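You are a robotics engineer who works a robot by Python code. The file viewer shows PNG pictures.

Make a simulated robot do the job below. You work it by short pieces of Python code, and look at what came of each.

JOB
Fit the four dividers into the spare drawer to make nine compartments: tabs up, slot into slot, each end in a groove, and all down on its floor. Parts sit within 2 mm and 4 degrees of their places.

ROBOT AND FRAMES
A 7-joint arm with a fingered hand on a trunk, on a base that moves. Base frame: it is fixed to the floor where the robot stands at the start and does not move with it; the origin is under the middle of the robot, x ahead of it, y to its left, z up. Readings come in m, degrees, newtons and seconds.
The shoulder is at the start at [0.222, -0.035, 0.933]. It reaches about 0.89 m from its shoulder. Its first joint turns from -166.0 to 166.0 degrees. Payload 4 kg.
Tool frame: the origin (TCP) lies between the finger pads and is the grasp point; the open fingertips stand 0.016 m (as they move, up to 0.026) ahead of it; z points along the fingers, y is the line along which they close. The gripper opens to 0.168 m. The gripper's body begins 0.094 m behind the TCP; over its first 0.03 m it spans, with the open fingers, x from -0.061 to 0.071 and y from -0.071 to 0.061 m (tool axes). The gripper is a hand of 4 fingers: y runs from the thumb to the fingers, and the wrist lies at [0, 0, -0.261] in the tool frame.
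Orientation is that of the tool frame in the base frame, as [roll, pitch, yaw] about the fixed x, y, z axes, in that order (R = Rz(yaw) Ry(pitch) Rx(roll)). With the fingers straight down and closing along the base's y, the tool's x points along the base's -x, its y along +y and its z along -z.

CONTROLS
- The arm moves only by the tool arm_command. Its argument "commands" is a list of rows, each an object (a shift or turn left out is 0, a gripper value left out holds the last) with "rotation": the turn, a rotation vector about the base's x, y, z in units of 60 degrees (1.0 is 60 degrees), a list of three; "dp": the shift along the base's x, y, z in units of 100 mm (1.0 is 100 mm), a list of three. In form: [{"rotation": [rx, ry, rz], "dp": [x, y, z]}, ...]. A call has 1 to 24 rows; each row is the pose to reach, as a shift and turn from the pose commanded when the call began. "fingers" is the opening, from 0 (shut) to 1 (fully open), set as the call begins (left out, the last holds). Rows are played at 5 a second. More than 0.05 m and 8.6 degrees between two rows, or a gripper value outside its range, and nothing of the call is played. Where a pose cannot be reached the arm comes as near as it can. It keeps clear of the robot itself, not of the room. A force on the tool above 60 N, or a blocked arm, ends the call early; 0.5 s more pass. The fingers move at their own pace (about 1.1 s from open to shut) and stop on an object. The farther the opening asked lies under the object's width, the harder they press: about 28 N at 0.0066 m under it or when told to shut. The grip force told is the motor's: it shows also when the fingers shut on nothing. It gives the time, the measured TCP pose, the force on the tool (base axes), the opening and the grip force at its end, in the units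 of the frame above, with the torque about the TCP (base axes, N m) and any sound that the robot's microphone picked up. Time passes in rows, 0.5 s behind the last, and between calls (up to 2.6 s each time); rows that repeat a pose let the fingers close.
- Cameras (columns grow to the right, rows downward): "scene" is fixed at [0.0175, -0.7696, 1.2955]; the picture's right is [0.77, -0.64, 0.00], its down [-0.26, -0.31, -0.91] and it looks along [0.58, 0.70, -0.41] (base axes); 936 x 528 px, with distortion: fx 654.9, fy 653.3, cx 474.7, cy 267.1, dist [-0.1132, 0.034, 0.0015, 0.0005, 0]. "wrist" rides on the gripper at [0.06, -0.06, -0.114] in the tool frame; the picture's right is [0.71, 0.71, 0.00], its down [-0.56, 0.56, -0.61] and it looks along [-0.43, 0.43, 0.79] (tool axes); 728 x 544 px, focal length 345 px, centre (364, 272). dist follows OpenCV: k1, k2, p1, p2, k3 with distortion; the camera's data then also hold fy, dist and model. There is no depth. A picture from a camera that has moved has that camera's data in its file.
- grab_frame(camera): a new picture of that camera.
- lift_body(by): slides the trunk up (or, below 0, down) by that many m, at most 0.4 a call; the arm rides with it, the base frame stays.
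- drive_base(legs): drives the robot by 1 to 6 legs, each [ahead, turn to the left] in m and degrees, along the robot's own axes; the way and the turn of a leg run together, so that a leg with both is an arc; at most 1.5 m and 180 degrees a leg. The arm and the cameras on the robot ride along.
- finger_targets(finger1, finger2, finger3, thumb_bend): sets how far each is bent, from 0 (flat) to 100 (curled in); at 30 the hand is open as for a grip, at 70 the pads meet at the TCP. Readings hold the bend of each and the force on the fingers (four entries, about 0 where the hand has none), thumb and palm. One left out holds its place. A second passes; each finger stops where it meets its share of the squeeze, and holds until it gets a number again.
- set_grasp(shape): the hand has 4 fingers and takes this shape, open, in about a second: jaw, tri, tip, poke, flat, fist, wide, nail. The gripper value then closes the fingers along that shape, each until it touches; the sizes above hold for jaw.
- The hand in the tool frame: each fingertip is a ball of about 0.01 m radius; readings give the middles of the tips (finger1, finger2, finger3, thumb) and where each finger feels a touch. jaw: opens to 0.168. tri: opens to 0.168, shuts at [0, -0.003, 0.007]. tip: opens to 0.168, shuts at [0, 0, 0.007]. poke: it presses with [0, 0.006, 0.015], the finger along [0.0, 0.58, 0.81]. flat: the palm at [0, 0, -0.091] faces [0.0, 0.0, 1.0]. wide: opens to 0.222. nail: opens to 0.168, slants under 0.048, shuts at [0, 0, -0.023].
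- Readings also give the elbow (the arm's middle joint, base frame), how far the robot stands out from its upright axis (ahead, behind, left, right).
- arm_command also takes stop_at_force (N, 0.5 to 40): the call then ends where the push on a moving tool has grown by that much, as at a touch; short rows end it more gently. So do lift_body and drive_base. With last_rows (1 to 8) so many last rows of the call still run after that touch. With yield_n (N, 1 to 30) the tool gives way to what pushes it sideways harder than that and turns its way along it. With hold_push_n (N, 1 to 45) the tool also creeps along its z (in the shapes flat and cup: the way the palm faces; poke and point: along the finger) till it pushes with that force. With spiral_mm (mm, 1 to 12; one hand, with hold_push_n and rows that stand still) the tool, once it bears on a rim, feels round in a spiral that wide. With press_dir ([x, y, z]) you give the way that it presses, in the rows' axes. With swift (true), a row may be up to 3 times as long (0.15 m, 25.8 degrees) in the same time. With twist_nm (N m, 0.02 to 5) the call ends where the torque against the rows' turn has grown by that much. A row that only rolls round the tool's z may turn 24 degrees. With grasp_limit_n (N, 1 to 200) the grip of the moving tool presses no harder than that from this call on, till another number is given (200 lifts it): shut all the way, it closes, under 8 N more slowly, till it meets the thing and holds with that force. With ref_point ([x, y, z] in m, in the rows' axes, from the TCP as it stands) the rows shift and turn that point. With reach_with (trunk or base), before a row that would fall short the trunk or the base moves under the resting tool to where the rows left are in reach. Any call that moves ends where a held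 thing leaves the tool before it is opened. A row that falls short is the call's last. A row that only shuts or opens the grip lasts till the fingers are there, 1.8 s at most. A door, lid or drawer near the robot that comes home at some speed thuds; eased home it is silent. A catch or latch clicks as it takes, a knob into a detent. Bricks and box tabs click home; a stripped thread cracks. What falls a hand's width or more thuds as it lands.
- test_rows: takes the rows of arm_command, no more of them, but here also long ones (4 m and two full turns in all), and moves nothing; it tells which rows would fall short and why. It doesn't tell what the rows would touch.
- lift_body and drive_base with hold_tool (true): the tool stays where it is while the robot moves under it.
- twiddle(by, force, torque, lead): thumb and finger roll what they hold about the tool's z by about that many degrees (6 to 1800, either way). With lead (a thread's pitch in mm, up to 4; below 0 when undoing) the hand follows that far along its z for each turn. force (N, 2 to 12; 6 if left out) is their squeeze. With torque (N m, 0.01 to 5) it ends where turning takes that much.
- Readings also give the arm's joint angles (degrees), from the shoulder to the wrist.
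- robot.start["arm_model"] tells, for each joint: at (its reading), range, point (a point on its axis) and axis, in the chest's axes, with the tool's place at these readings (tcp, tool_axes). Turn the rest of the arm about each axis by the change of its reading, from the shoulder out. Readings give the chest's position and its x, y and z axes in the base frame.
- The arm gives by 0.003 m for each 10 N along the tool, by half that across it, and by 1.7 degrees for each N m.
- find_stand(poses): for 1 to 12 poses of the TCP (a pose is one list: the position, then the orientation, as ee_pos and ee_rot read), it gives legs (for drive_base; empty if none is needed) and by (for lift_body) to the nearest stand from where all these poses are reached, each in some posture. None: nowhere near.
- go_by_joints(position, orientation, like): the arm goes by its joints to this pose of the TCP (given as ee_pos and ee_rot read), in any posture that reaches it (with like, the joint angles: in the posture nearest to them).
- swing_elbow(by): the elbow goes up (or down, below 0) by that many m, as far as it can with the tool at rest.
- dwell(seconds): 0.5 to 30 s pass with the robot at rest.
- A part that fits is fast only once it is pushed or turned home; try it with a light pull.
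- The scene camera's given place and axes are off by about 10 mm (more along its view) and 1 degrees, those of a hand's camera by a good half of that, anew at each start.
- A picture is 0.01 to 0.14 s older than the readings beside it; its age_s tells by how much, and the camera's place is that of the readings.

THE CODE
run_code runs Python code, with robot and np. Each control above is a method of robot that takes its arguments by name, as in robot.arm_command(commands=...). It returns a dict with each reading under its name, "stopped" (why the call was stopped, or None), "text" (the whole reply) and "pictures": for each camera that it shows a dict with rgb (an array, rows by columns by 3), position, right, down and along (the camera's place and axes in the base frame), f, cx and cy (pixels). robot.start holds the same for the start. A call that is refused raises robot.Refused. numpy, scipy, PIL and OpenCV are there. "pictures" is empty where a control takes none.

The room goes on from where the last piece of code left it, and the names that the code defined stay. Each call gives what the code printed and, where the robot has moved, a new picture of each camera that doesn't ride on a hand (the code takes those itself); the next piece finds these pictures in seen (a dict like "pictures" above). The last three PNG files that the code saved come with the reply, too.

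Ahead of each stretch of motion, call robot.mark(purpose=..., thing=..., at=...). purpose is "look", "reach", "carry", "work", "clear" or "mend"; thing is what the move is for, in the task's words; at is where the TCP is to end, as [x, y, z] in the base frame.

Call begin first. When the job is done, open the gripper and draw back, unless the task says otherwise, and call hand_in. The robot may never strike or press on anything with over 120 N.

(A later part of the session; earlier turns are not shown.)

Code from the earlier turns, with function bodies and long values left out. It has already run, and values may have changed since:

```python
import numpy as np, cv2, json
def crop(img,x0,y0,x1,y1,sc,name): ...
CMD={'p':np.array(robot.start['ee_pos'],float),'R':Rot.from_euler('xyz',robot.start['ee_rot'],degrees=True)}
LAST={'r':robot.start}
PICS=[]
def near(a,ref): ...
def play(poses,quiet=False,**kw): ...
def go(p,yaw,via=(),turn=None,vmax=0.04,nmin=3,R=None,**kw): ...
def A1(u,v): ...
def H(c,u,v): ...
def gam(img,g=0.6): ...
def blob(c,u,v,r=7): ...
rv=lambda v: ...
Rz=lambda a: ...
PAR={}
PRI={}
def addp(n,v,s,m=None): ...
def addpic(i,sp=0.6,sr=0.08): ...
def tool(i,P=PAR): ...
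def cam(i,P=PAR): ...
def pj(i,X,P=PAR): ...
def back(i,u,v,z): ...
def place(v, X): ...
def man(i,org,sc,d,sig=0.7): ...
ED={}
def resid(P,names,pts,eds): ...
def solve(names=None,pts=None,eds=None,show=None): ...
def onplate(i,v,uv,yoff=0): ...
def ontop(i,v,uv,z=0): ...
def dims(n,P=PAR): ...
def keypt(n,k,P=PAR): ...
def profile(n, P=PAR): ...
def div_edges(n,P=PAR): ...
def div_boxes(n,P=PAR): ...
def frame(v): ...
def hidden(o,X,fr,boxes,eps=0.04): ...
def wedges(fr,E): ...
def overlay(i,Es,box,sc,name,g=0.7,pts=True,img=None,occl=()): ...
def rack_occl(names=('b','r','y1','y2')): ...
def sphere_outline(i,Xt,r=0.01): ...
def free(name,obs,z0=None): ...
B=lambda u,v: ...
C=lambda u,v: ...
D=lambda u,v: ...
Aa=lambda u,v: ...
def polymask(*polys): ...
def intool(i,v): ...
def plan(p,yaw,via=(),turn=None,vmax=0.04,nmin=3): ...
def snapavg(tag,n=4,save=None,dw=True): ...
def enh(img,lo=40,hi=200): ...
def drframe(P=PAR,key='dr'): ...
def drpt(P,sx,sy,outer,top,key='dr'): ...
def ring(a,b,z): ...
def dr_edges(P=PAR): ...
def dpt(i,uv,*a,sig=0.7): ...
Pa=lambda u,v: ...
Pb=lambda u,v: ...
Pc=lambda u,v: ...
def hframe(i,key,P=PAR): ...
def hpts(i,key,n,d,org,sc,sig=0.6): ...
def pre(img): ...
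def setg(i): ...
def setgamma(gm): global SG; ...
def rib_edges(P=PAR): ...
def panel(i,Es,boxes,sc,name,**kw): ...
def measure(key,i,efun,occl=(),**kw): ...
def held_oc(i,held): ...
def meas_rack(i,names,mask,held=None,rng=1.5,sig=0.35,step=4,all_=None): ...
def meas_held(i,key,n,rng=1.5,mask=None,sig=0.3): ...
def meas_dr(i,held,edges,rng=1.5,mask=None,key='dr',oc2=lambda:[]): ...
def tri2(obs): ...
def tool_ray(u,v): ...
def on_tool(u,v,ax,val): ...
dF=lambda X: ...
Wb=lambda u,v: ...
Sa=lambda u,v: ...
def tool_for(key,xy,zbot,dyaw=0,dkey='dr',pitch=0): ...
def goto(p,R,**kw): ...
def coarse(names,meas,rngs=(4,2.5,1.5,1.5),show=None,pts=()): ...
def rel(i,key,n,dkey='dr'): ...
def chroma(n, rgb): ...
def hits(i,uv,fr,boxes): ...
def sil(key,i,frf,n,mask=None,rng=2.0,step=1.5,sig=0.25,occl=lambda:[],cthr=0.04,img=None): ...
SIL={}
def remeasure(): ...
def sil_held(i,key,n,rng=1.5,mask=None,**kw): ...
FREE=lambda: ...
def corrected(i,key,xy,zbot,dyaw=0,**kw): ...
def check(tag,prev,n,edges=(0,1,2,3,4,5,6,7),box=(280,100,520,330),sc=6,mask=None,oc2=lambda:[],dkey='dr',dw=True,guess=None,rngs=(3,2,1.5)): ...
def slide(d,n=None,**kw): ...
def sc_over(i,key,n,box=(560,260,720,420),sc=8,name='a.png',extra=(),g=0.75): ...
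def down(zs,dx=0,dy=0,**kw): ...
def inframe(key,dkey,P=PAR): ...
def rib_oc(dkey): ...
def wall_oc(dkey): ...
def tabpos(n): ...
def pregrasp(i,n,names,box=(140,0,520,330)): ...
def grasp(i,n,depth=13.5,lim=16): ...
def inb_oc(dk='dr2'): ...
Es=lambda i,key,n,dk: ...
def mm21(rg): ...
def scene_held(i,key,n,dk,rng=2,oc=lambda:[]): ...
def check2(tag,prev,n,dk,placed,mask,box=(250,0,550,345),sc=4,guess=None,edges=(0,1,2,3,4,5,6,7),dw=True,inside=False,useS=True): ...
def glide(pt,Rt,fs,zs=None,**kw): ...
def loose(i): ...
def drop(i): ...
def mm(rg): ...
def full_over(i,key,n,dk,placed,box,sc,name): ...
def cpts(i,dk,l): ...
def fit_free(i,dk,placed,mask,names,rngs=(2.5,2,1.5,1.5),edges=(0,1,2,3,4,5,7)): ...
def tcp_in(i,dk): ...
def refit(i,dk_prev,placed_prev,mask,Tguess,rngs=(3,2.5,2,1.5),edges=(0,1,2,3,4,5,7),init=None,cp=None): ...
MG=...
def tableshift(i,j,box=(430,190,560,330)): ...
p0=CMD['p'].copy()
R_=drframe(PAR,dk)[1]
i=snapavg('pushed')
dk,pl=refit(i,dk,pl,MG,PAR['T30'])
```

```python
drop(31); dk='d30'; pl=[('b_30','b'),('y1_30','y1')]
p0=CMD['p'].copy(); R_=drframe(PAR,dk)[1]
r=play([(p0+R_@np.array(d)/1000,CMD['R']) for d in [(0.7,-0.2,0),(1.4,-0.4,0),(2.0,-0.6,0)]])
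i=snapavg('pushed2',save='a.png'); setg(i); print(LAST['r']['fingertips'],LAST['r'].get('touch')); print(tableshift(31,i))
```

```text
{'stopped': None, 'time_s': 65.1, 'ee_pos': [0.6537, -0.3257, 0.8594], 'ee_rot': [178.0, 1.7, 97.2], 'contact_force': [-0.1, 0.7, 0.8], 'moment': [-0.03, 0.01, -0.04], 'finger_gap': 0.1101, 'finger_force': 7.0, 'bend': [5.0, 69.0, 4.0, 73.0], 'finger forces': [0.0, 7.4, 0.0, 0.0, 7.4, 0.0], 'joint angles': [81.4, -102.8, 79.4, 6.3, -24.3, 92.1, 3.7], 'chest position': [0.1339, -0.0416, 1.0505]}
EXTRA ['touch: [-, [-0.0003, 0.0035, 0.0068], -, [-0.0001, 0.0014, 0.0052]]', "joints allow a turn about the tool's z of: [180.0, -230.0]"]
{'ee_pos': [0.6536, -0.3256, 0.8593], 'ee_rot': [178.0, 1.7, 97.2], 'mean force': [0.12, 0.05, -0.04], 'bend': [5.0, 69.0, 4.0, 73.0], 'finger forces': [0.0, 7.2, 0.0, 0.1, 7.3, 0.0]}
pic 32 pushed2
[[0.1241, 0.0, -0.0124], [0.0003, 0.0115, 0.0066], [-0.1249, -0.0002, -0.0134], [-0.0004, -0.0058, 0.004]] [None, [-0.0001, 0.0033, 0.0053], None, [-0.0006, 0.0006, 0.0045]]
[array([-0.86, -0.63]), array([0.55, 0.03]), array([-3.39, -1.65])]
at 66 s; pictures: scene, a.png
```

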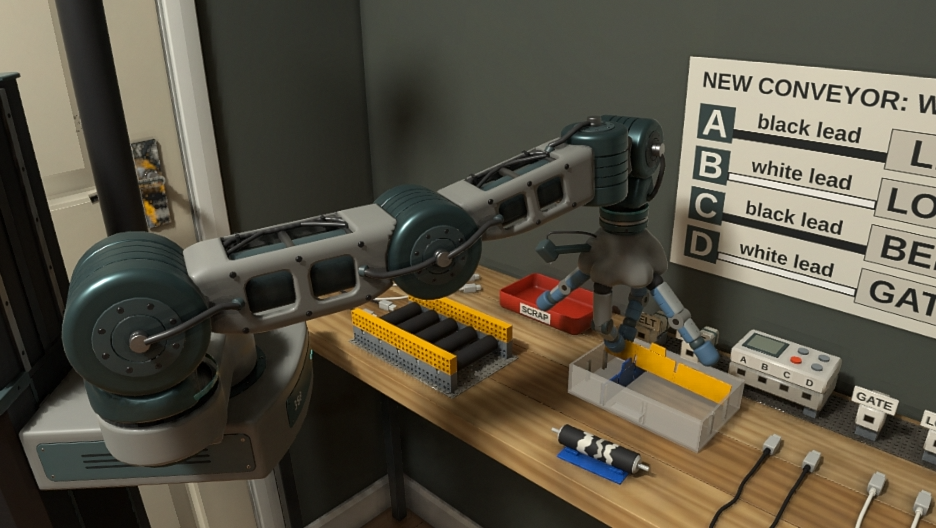

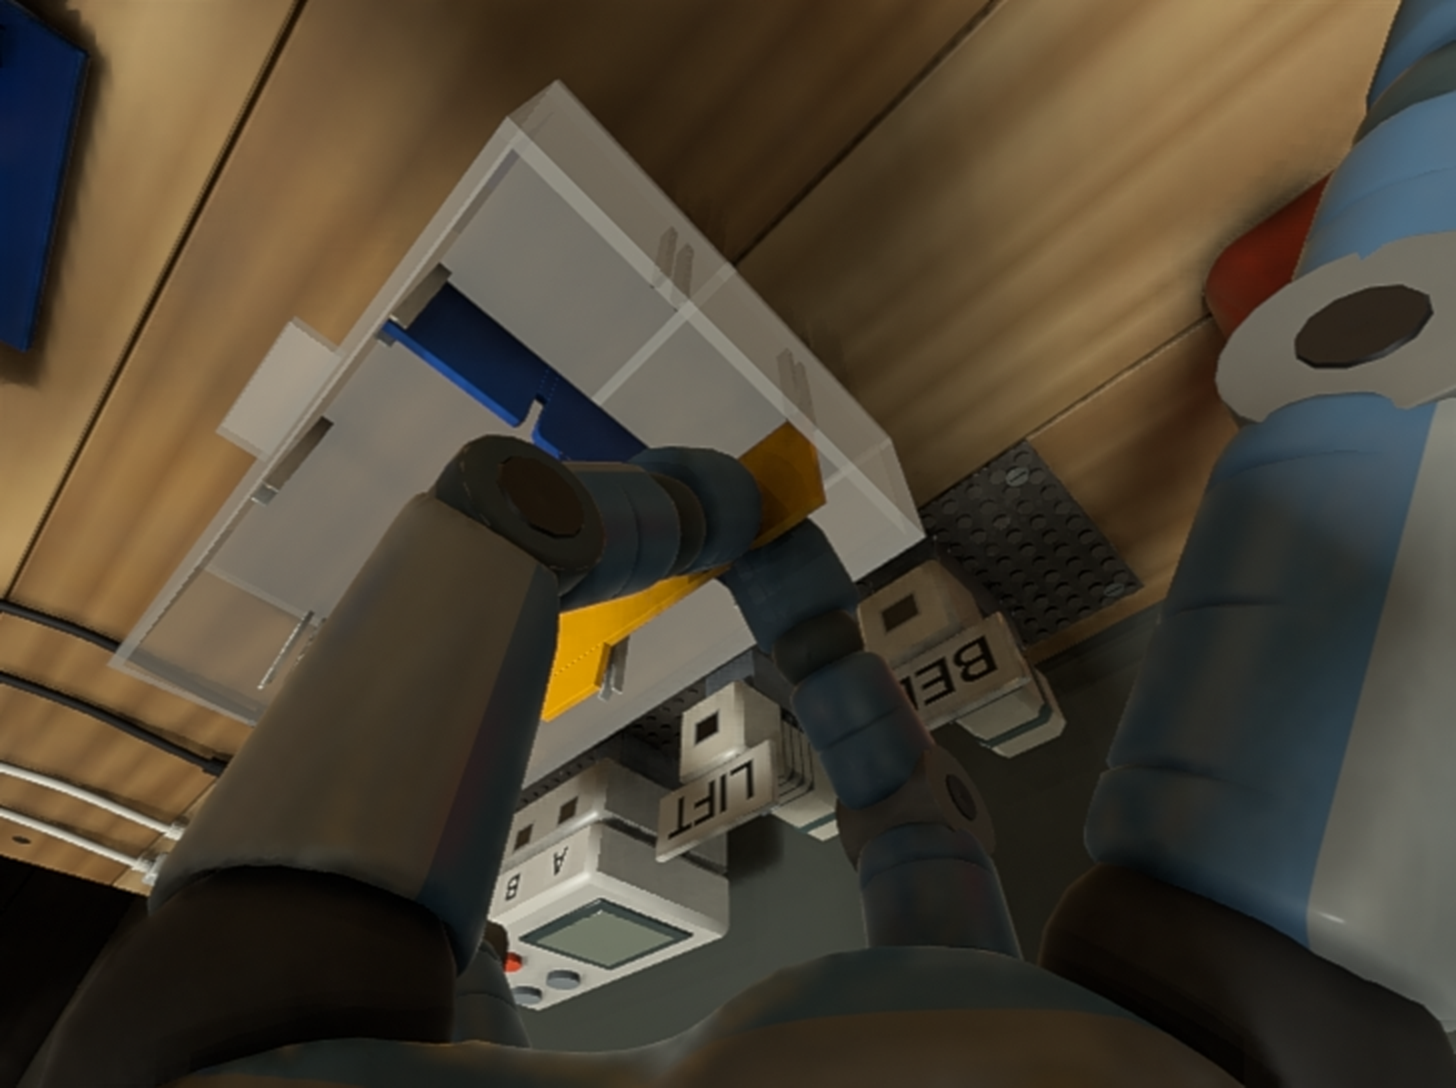

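```python
PAR['y1_30']=np.array([21.5,-0.5,56,-4,2.8,-90.])
dk,pl=refit(32,'d30',pl,MG,PAR['T30'],rngs=(2.5,2,1.5,1.5),cp=[((507,116),(-1,1,1,1)),((557,80),(-1,1,1,0)),((925,537),(1,1,1,1)),((108,664),(-1,-1,1,1))])
def scene_placed(i,dk,k,n,others=(),rng=2):
    img=pre(PICS[i]['S']); hm=np.zeros(img.shape[:2],np.uint8); p,R=tool(i)
    for t,rad in [(t,15) for t in PICS[i]['tips']]+[((0,-0.025,-0.012),15),((0,0.025,-0.012),13),((0,-0.04,-0.035),14)]:
        q=pj('S',p+R@np.array(t))[0]; cv2.circle(hm,(int(q[0]),int(q[1])),rad,1,-1)
    sil(('S',k,i),'S',lambda P: inframe(k,dk,P),n,mask=hm>0,rng=rng,sig=0.4,img=img,occl=lambda: wall_oc(dk)+[(inframe(q,dk),div_boxes(m)) for q,m in others],step=1.5); SIL.pop(('S',k,i),None)
    return ED.pop(('S',k,i))
def ends(k,m):
    fp,fR=frame(PAR[k]); L,H=dims(m)[:2]; f=lambda X: fp*1000+fR@np.array(X); print(k,'bottom ends',f((-L/2,0,-H)),f((L/2,0,-H)))
e=scene_placed(32,dk,pl[1][0],'y1',[pl[0]]); solve(names=[pl[1][0]],pts=[],eds=[e,ED[(pl[1][0],32)]]); ends(*pl[1])
full_over(32,None,None,dk,pl,(250,140,480,370),6,'a.png')
sc_over(32,None,'y1',box=(560,300,780,460),sc=6,name='b.png',extra=[(wedges(inframe(pl[1][0],dk),div_edges('y1')),(0,255,255)),(wedges(drframe(PAR,dk),dr_edges()),(0,255,0))])
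```

```text
chi2/n 1.45 n 11 it 8
chi2/n 1.70 n 552 it 14
chi2/n 0.89 n 538 it 4
chi2/n 0.77 n 532 it 3
chi2/n 0.73 n 535 it 3
d32 [ 641.56 -394.11    5.54] +- [0.31 0.3  0.06]
T32 [ 0.   -0.16 -1.63 -0.46  0.13  0.02] +- [0.3  0.3  0.06 0.03 0.04 0.06]
b_32 [-0.75 42.31 32.65 -0.76  0.11  0.33] +- [0.07 0.22 0.29 0.35 0.25 0.22]
y1_32 [ 21.49  -0.98  55.19  -4.5    2.53 -90.06] +- [0.14 0.2  0.23 0.31 0.41 0.31]
b_32 bottom ends [-55.2067  41.6038   2.8483] [53.5885 42.2271  2.635 ]
y1_32 bottom ends [19.398  89.5547 29.3404] [ 18.8907 -88.8722  21.4554]
TCP [18.1189 66.9721 55.7383]
chi2/n 0.70 n 104 it 4
y1_32 [ 21.4   -0.07  55.68  -3.37   3.54 -89.06] +- [0.13 0.15 0.13 0.22 0.24 0.22]
y1_32 bottom ends [18.3091 90.8701 31.394 ] [ 20.9217 -87.3713  20.3601]
at 66 s; pictures: a.png, b.png
```

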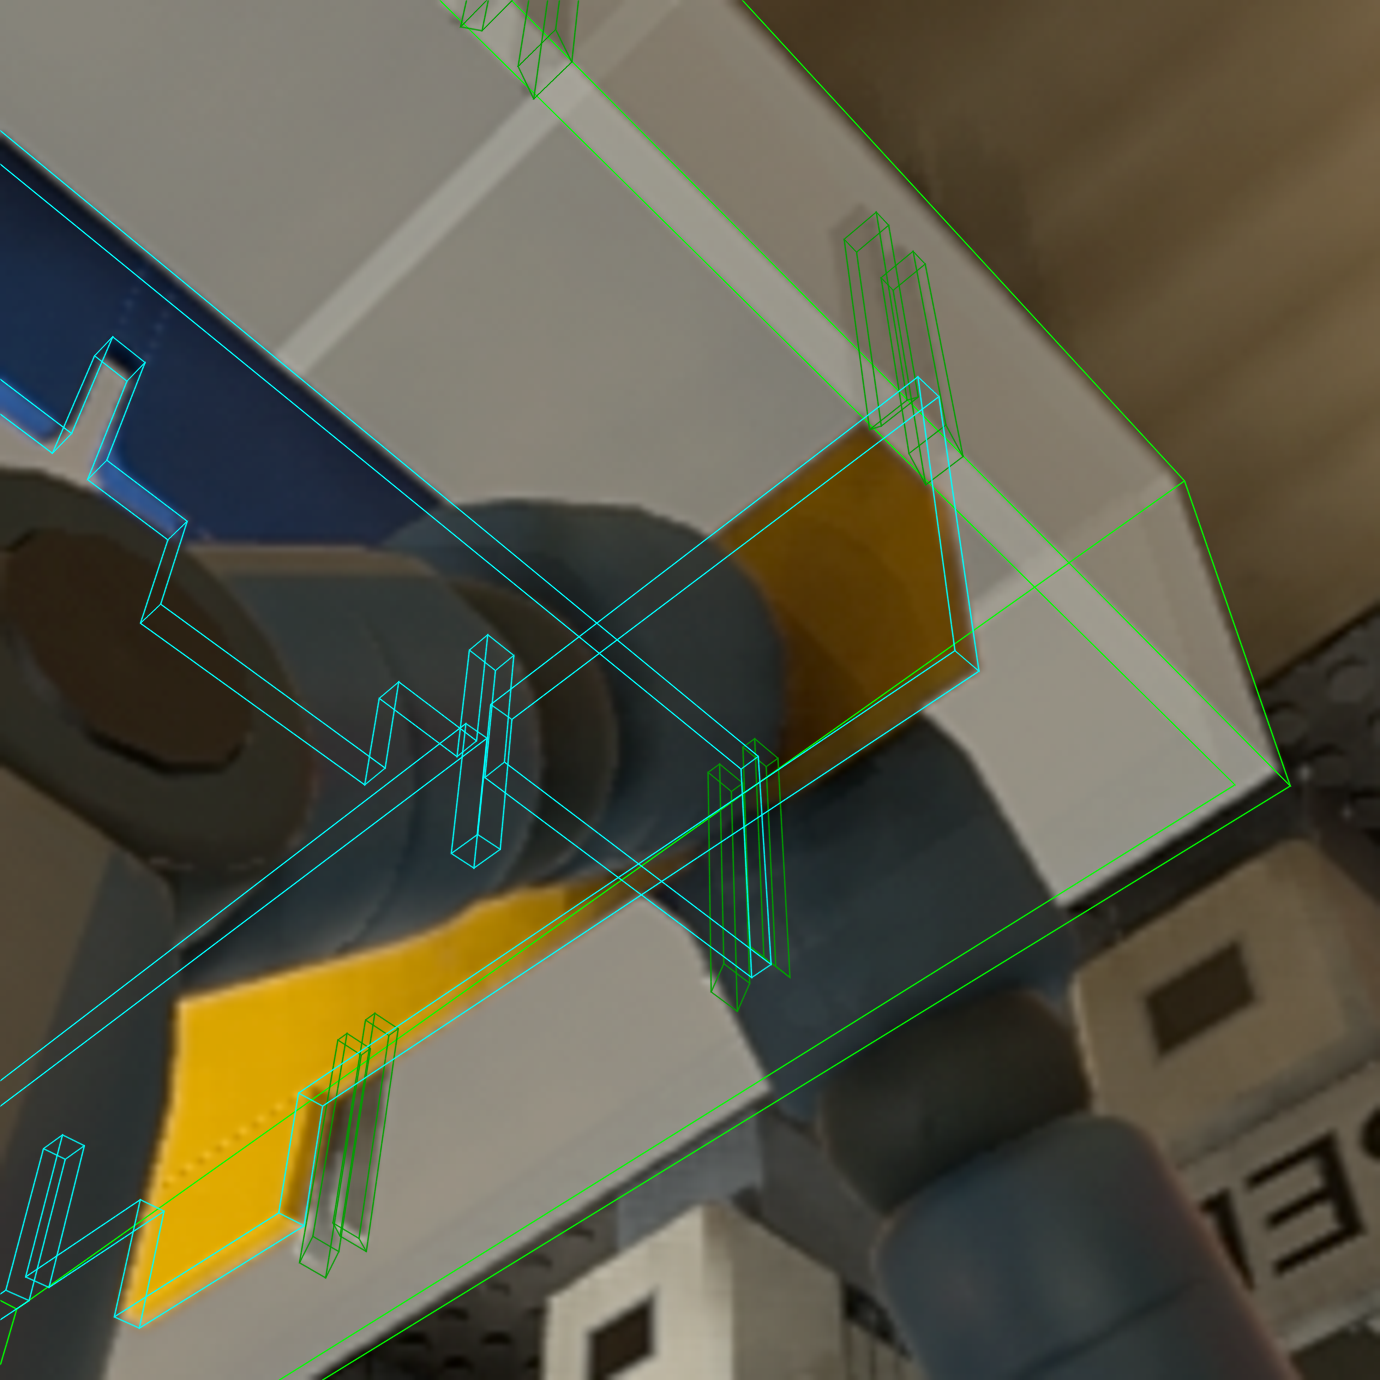

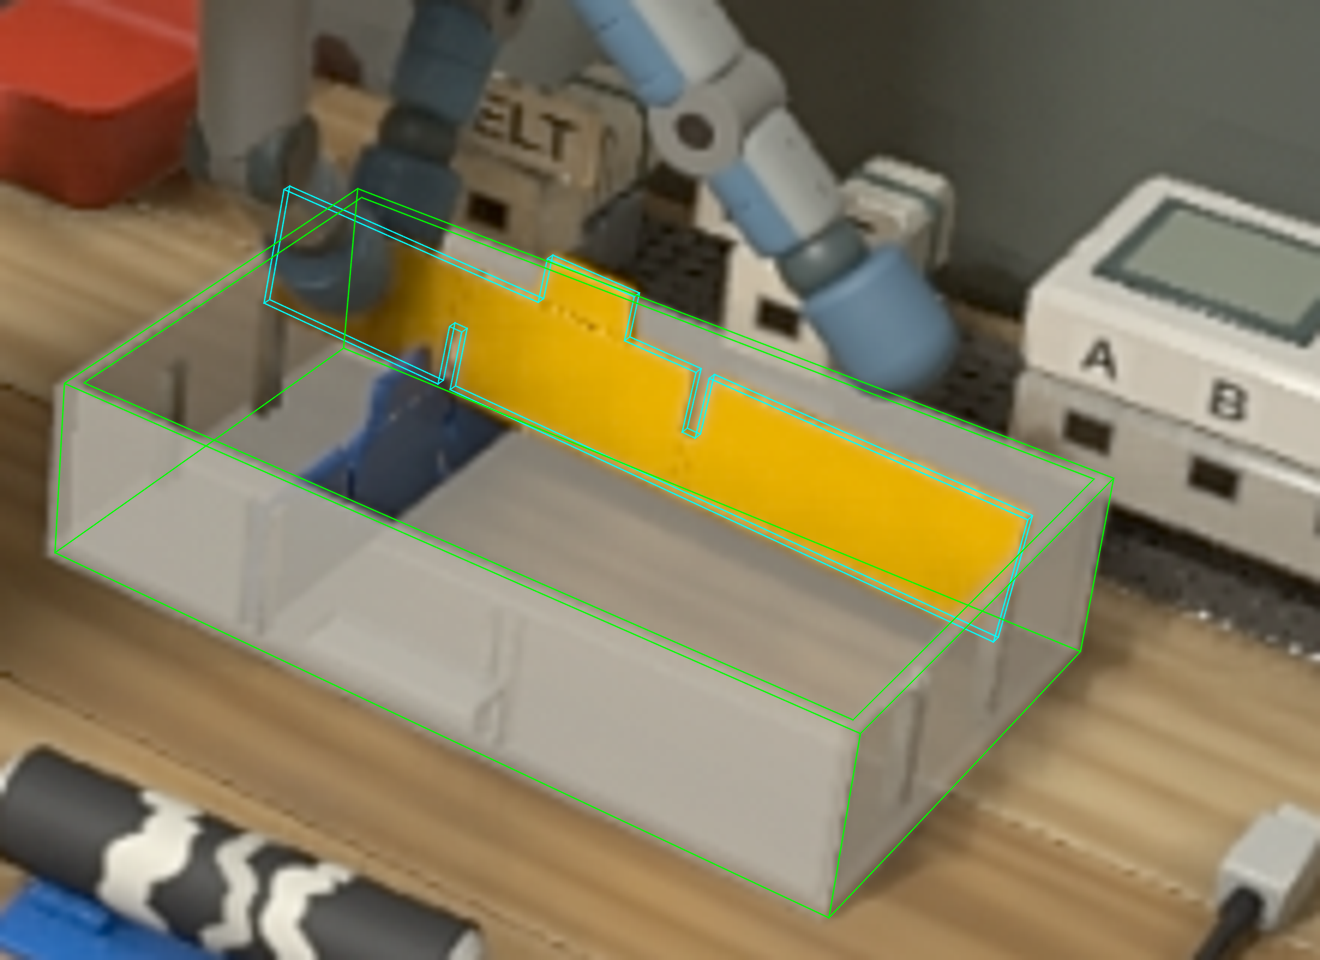

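```python
def fit_dr(i,dk,mask,cp=None,held=None,poc=lambda:[],names=None,outer=(0,1,2,3),inner=(4,5,6,7),rng0=3.0):
    names=names or [dk,f'T{i}']; pts=cpts(i,dk,cp) if cp else []
    if cp: solve(names=names,pts=pts,eds=[],show=[])
    def mo(rg): measure(('dr',i),i,lambda P: wedges(drframe(P,dk),dr_edges(P)),lambda: held_oc(i,held)+poc(),mask=mask,rng=rg,thr=9,sig=0.35,sel=np.isin(np.arange(16),outer)); return [('dr',i)]
    coarse(names,mo,(rng0,1.5),pts=pts,show=[])
    def ma(rg): meas_dr(i,held,list(outer)+list(inner),rng=rg,mask=mask,key=dk,oc2=poc); return [('dr',i)]
    coarse(names,ma,(1.2,1.2))
PAR['T32']=PAR['T27'].copy()
fit_dr(32,dk,MG,cp=[((507,116),(-1,1,1,1)),((557,80),(-1,1,1,0)),((925,537),(1,1,1,1)),((108,664),(-1,-1,1,1))],outer=(0,1,3,10),inner=(2,6,4,7))
PAR['y1_32']=np.array([21.5,-0.5,56,-3,2.5,-90.]); PRI['y1_32']=(PAR['y1_32'].copy(),np.array([1.5,.5,5,2,3,.3]))
def fit_placed(i,dk,placed,mask,rngs=(2.5,1.5,1.5),held=None,which=None):
    poc=lambda skip=None: [(inframe(k,dk),div_boxes(m)) for k,m in placed if k!=skip]+held_oc(i,held)
    for k,m in placed:
        if which and k not in which: continue
        def mm(rg): sil((k,i),i,lambda P,k=k: inframe(k,dk,P),m,mask=mask,rng=rg,cthr=0.03,occl=lambda k=k: rib_oc(dk)+wall_oc(dk)+poc(k)); return [(k,i)]
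        coarse([k],mm,rngs); ends(k,m)
fit_placed(32,dk,pl,MG); print(tcp_in(32,dk))
full_over(32,None,None,dk,pl,(250,140,480,370),6,'a.png')
```

```text
chi2/n 0.49 n 17 it 3
chi2/n 0.23 n 263 it 2
chi2/n 0.22 n 263 it 0
chi2/n 0.18 n 575 it 2
chi2/n 0.18 n 576 it 0
d32 [ 641.49 -394.66    5.55] +- [0.31 0.3  0.06]
T32 [-0.05 -0.15  0.39  0.06  0.04  0.01] +- [0.3  0.3  0.04 0.02 0.03 0.06]
chi2/n 0.19 n 47 it 4
chi2/n 0.36 n 50 it 3
chi2/n 0.29 n 47 it 1
b_32 [-0.43 42.34 33.16  0.73  0.1   0.36] +- [0.05 0.17 0.22 0.5  0.26 0.22]
b_32 bottom ends [-54.8771  42.3817   3.3462] [53.9178 43.0598  3.1565]
chi2/n 0.86 n 50 it 5
chi2/n 0.26 n 49 it 2
chi2/n 0.23 n 46 it 1
y1_32 [ 21.53  -0.44  56.57  -4.41   3.09 -90.08] +- [0.12 0.15 0.25 0.26 0.34 0.22]
y1_32 bottom ends [19.5441 90.35   31.602 ] [ 18.9334 -87.9912  21.9779]
[18.1995 67.5227 57.7583]
at 66 s; pictures: a.png
```

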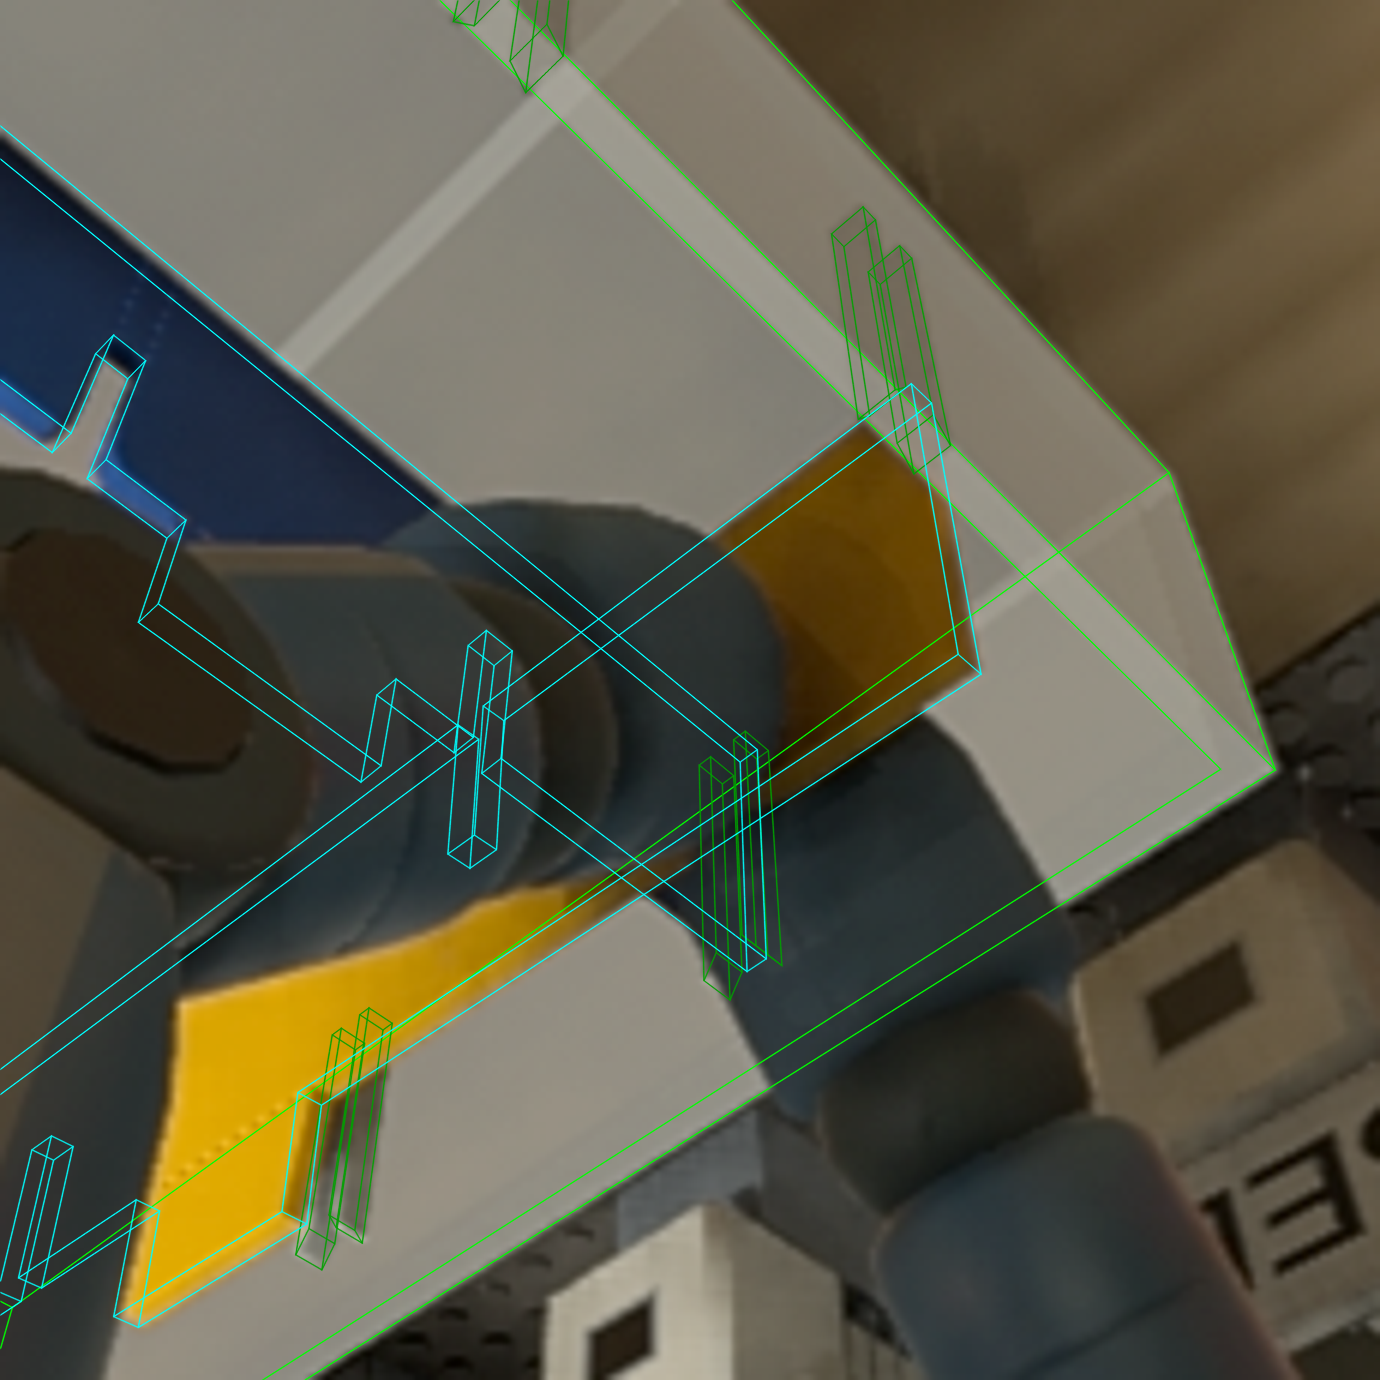

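```python
import inspect
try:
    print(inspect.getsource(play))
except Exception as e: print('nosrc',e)
print(CMD)
print(len(PICS), dk, pl)
for k in ['d32','b_32','y1_32']: print(k,np.round(PAR[k],2))
print([k for k in PAR.keys()])
from PIL import Image
w=robot.grab_frame(camera='wrist'); s=robot.grab_frame(camera='scene')
print(type(w), w.keys())
```

```text
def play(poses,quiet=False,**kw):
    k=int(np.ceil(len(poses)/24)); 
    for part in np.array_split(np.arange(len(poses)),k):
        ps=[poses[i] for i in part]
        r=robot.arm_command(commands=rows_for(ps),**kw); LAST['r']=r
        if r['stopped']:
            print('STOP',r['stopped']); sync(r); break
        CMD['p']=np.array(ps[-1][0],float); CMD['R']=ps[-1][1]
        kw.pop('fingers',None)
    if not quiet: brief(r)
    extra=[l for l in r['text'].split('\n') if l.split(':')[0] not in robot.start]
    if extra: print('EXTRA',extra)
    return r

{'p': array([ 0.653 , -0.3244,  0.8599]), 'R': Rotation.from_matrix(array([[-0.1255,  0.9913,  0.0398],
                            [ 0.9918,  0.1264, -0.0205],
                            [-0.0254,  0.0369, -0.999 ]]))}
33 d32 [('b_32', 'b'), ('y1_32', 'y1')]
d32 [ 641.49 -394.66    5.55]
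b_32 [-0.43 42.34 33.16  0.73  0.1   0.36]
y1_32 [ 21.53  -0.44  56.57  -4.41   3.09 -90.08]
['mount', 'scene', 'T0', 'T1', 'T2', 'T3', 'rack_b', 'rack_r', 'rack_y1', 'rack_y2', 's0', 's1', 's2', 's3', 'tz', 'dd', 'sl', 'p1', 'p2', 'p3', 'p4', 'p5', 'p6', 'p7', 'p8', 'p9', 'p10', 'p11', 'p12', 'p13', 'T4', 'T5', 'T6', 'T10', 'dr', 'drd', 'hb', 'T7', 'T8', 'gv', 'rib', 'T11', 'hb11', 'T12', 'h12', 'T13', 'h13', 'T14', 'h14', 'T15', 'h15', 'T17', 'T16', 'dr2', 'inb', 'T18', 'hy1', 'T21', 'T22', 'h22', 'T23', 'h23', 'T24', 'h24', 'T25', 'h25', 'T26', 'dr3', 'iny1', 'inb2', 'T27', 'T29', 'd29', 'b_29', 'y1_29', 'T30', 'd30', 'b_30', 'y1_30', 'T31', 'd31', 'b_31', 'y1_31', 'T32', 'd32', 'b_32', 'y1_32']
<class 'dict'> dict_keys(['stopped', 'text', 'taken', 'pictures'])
at 66 s; pictures: none, as the robot has not moved
```

```python
import types
names=[k for k,v in globals().items() if isinstance(v,types.FunctionType) and v.__module__ in (None,'__main__',globals().get('__name__'))]
print(names)
w=robot.grab_frame(camera='wrist')['pictures']['wrist']; s=robot.grab_frame(camera='scene')['pictures']['scene']
Image.fromarray(w['rgb']).resize((1456,1088),Image.LANCZOS).save('a.png')
Image.fromarray(s['rgb']).resize((1404,792),Image.LANCZOS).save('b.png')
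```

```text
['crop', 'KD', 'Rc', 'ray', 'onz', 'proj', 'tri', 'Rdown', 'rows_for', 'tr', 'draw', 'brief', 'snap', 'sync', 'cur_yaw', 'near', 'path', 'poses_of', 'play', 'go', 'A1', 'H', 'gam', 'blob', 'rv', 'Rz', 'addp', 'addpic', 'tool', 'cam', 'pj', 'back', 'dims', 'place', 'keypt', 'man', 'resid', 'solve', 'f', 'onplate', 'ontop', 'profile', 'div_edges', 'div_boxes', 'frame', 'hidden', 'measure', 'wedges', 'overlay', 'rack_occl', 'Es', 'sphere_outline', 'free', 'B', 'C', 'D', 'Aa', 'polymask', 'intool', 'plan', 'snapavg', 'enh', 'drframe', 'drpt', 'ring', 'dr_edges', 'dpt', 'Pa', 'Pb', 'Pc', 'hframe', 'hpts', 'meas_held', 'setg', 'setgamma', 'meas_rack', 'remeasure', 'pre', 'rib_edges', 'panel', '_measure', 'held_oc', 'meas_dr', 'tri2', 'tool_ray', 'on_tool', 'dF', 'Wb', 'Sa', 'tool_for', 'goto', 'coarse', 'rel', 'mm', 'chroma', 'hits', 'sil', 'sil_held', 'FREE', 'corrected', 'check', 'slide', 'sc_over', 'down', 'inframe', 'rib_oc', 'wall_oc', 'tabpos', 'pregrasp', 'grasp', 'inb_oc', 'mm21', 'scene_held', 'check2', 'glide', 'loose', 'drop', 'full_over', 'cpts', 'fit_free', 'tcp_in', 'refit', 'tableshift', 'scene_placed', 'ends', 'fit_dr', 'fit_placed']
at 66 s; pictures: a.png, b.png
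```

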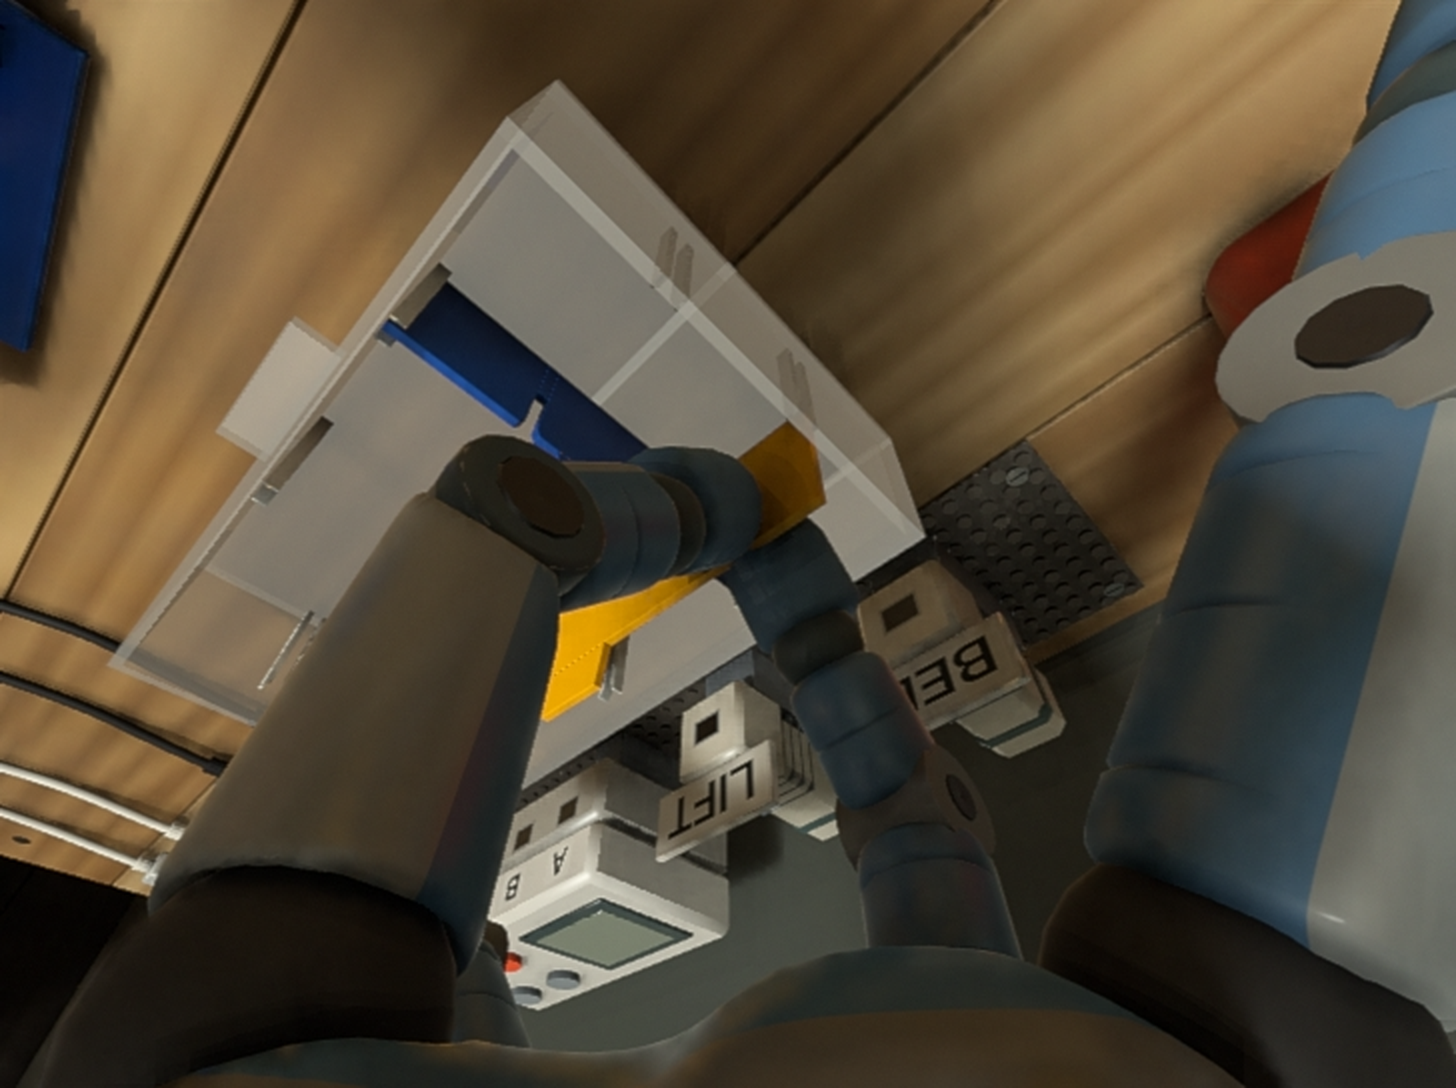

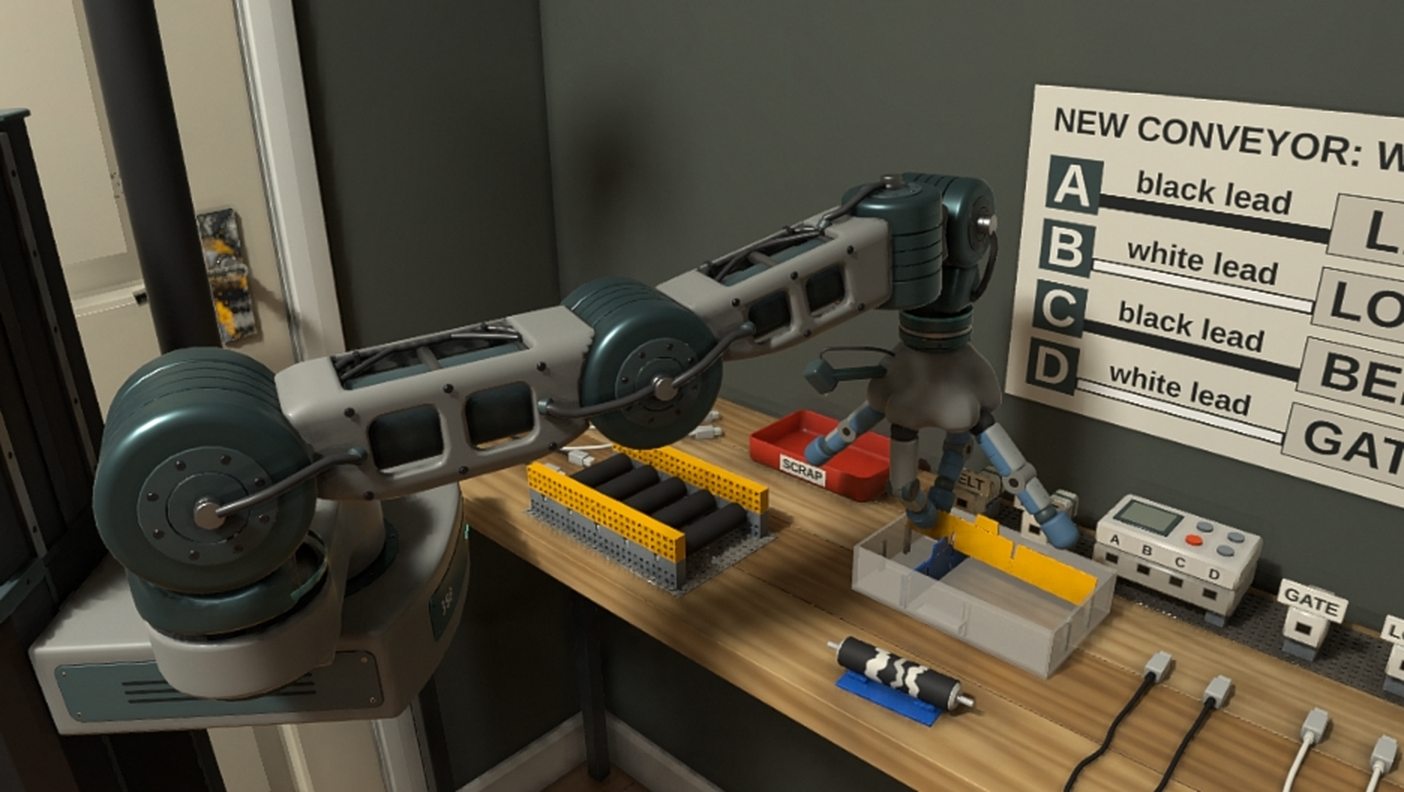

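```python
p_,R_=drframe(PAR,dk)
def dmove(ds,**kw):
    """list of cumulative shifts (mm, current drawer axes)"""
    p0=CMD['p'].copy(); Rr=CMD['R']; Rd=drframe(PAR,dk)[1]
    return play([(p0+Rd@np.array(d,float)/1000,Rr) for d in ds],**kw)
robot.mark(purpose='mend',thing='long divider',at=[0.652,-0.3256,0.8505])
r=dmove([(-0.6,0,-1),(-1.2,0,-3),(-1.5,0,-5.5),(-1.5,0,-7.5),(-1.5,0,-8.5)])
i=snapavg('y1 levelled',save='b.png',dw=False); setg(i)
print(r['fingertips'],r['touch'])
dk,pl=refit(i,dk,pl,MG,PAR['T32'])
full_over(i,None,None,dk,pl,(40,20,490,400),3,'a.png')
crop(np.round(PICS[i]['S']).astype(np.uint8),540,290,780,470,6,'c.png')
```

```text
{'stopped': None, 'time_s': 67.0, 'ee_pos': [0.6532, -0.3258, 0.8518], 'ee_rot': [178.0, 1.7, 97.2], 'contact_force': [-1.4, 0.9, -0.1], 'moment': [-0.04, -0.03, -0.01], 'finger_gap': 0.1101, 'finger_force': 7.3, 'bend': [5.0, 69.0, 4.0, 73.0], 'finger forces': [0.0, 7.2, 0.0, 0.1, 7.5, 0.0], 'joint angles': [82.0, -103.3, 81.3, 4.3, -24.8, 92.1, 4.1], 'chest position': [0.1339, -0.0416, 1.0506]}
EXTRA ['touch: [-, [0.0001, 0.0037, 0.006], -, [0.0001, 0.0008, 0.0047]]', "joints allow a turn about the tool's z of: [180.0, -230.0]"]
pic 33 y1 levelled
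[[0.1241, 0.0, -0.0124], [0.0003, 0.0115, 0.0066], [-0.1249, -0.0002, -0.0134], [-0.0004, -0.0058, 0.004]] [None, [0.0001, 0.0037, 0.006], None, [0.0001, 0.0008, 0.0047]]
chi2/n 1.59 n 464 it 2
chi2/n 0.23 n 470 it 13
chi2/n 0.24 n 468 it 5
chi2/n 0.17 n 468 it 10
d33 [ 641.4  -394.95    5.7 ] +- [0.31 0.3  0.06]
T33 [-0.03 -0.09 -0.25 -0.05  0.03  0.02] +- [0.3  0.3  0.06 0.02 0.04 0.06]
b_33 [-0.41 42.23 33.12  0.84  0.07  0.15] +- [0.05 0.18 0.24 0.48 0.27 0.2 ]
y1_33 [ 22.33  -1.52  50.76  -1.17   3.32 -90.41] +- [0.17 0.34 0.49 0.61 0.93 0.6 ]
b_33 bottom ends [-54.8471  42.5317   3.2792] [53.9497 42.8119  3.1443]
y1_33 bottom ends [22.4236 89.3659 26.0872] [ 21.0407 -88.9299  15.7313]
TCP [17.4343 67.9614 49.1989]
at 67 s; pictures: scene, b.png, a.png, c.png
```

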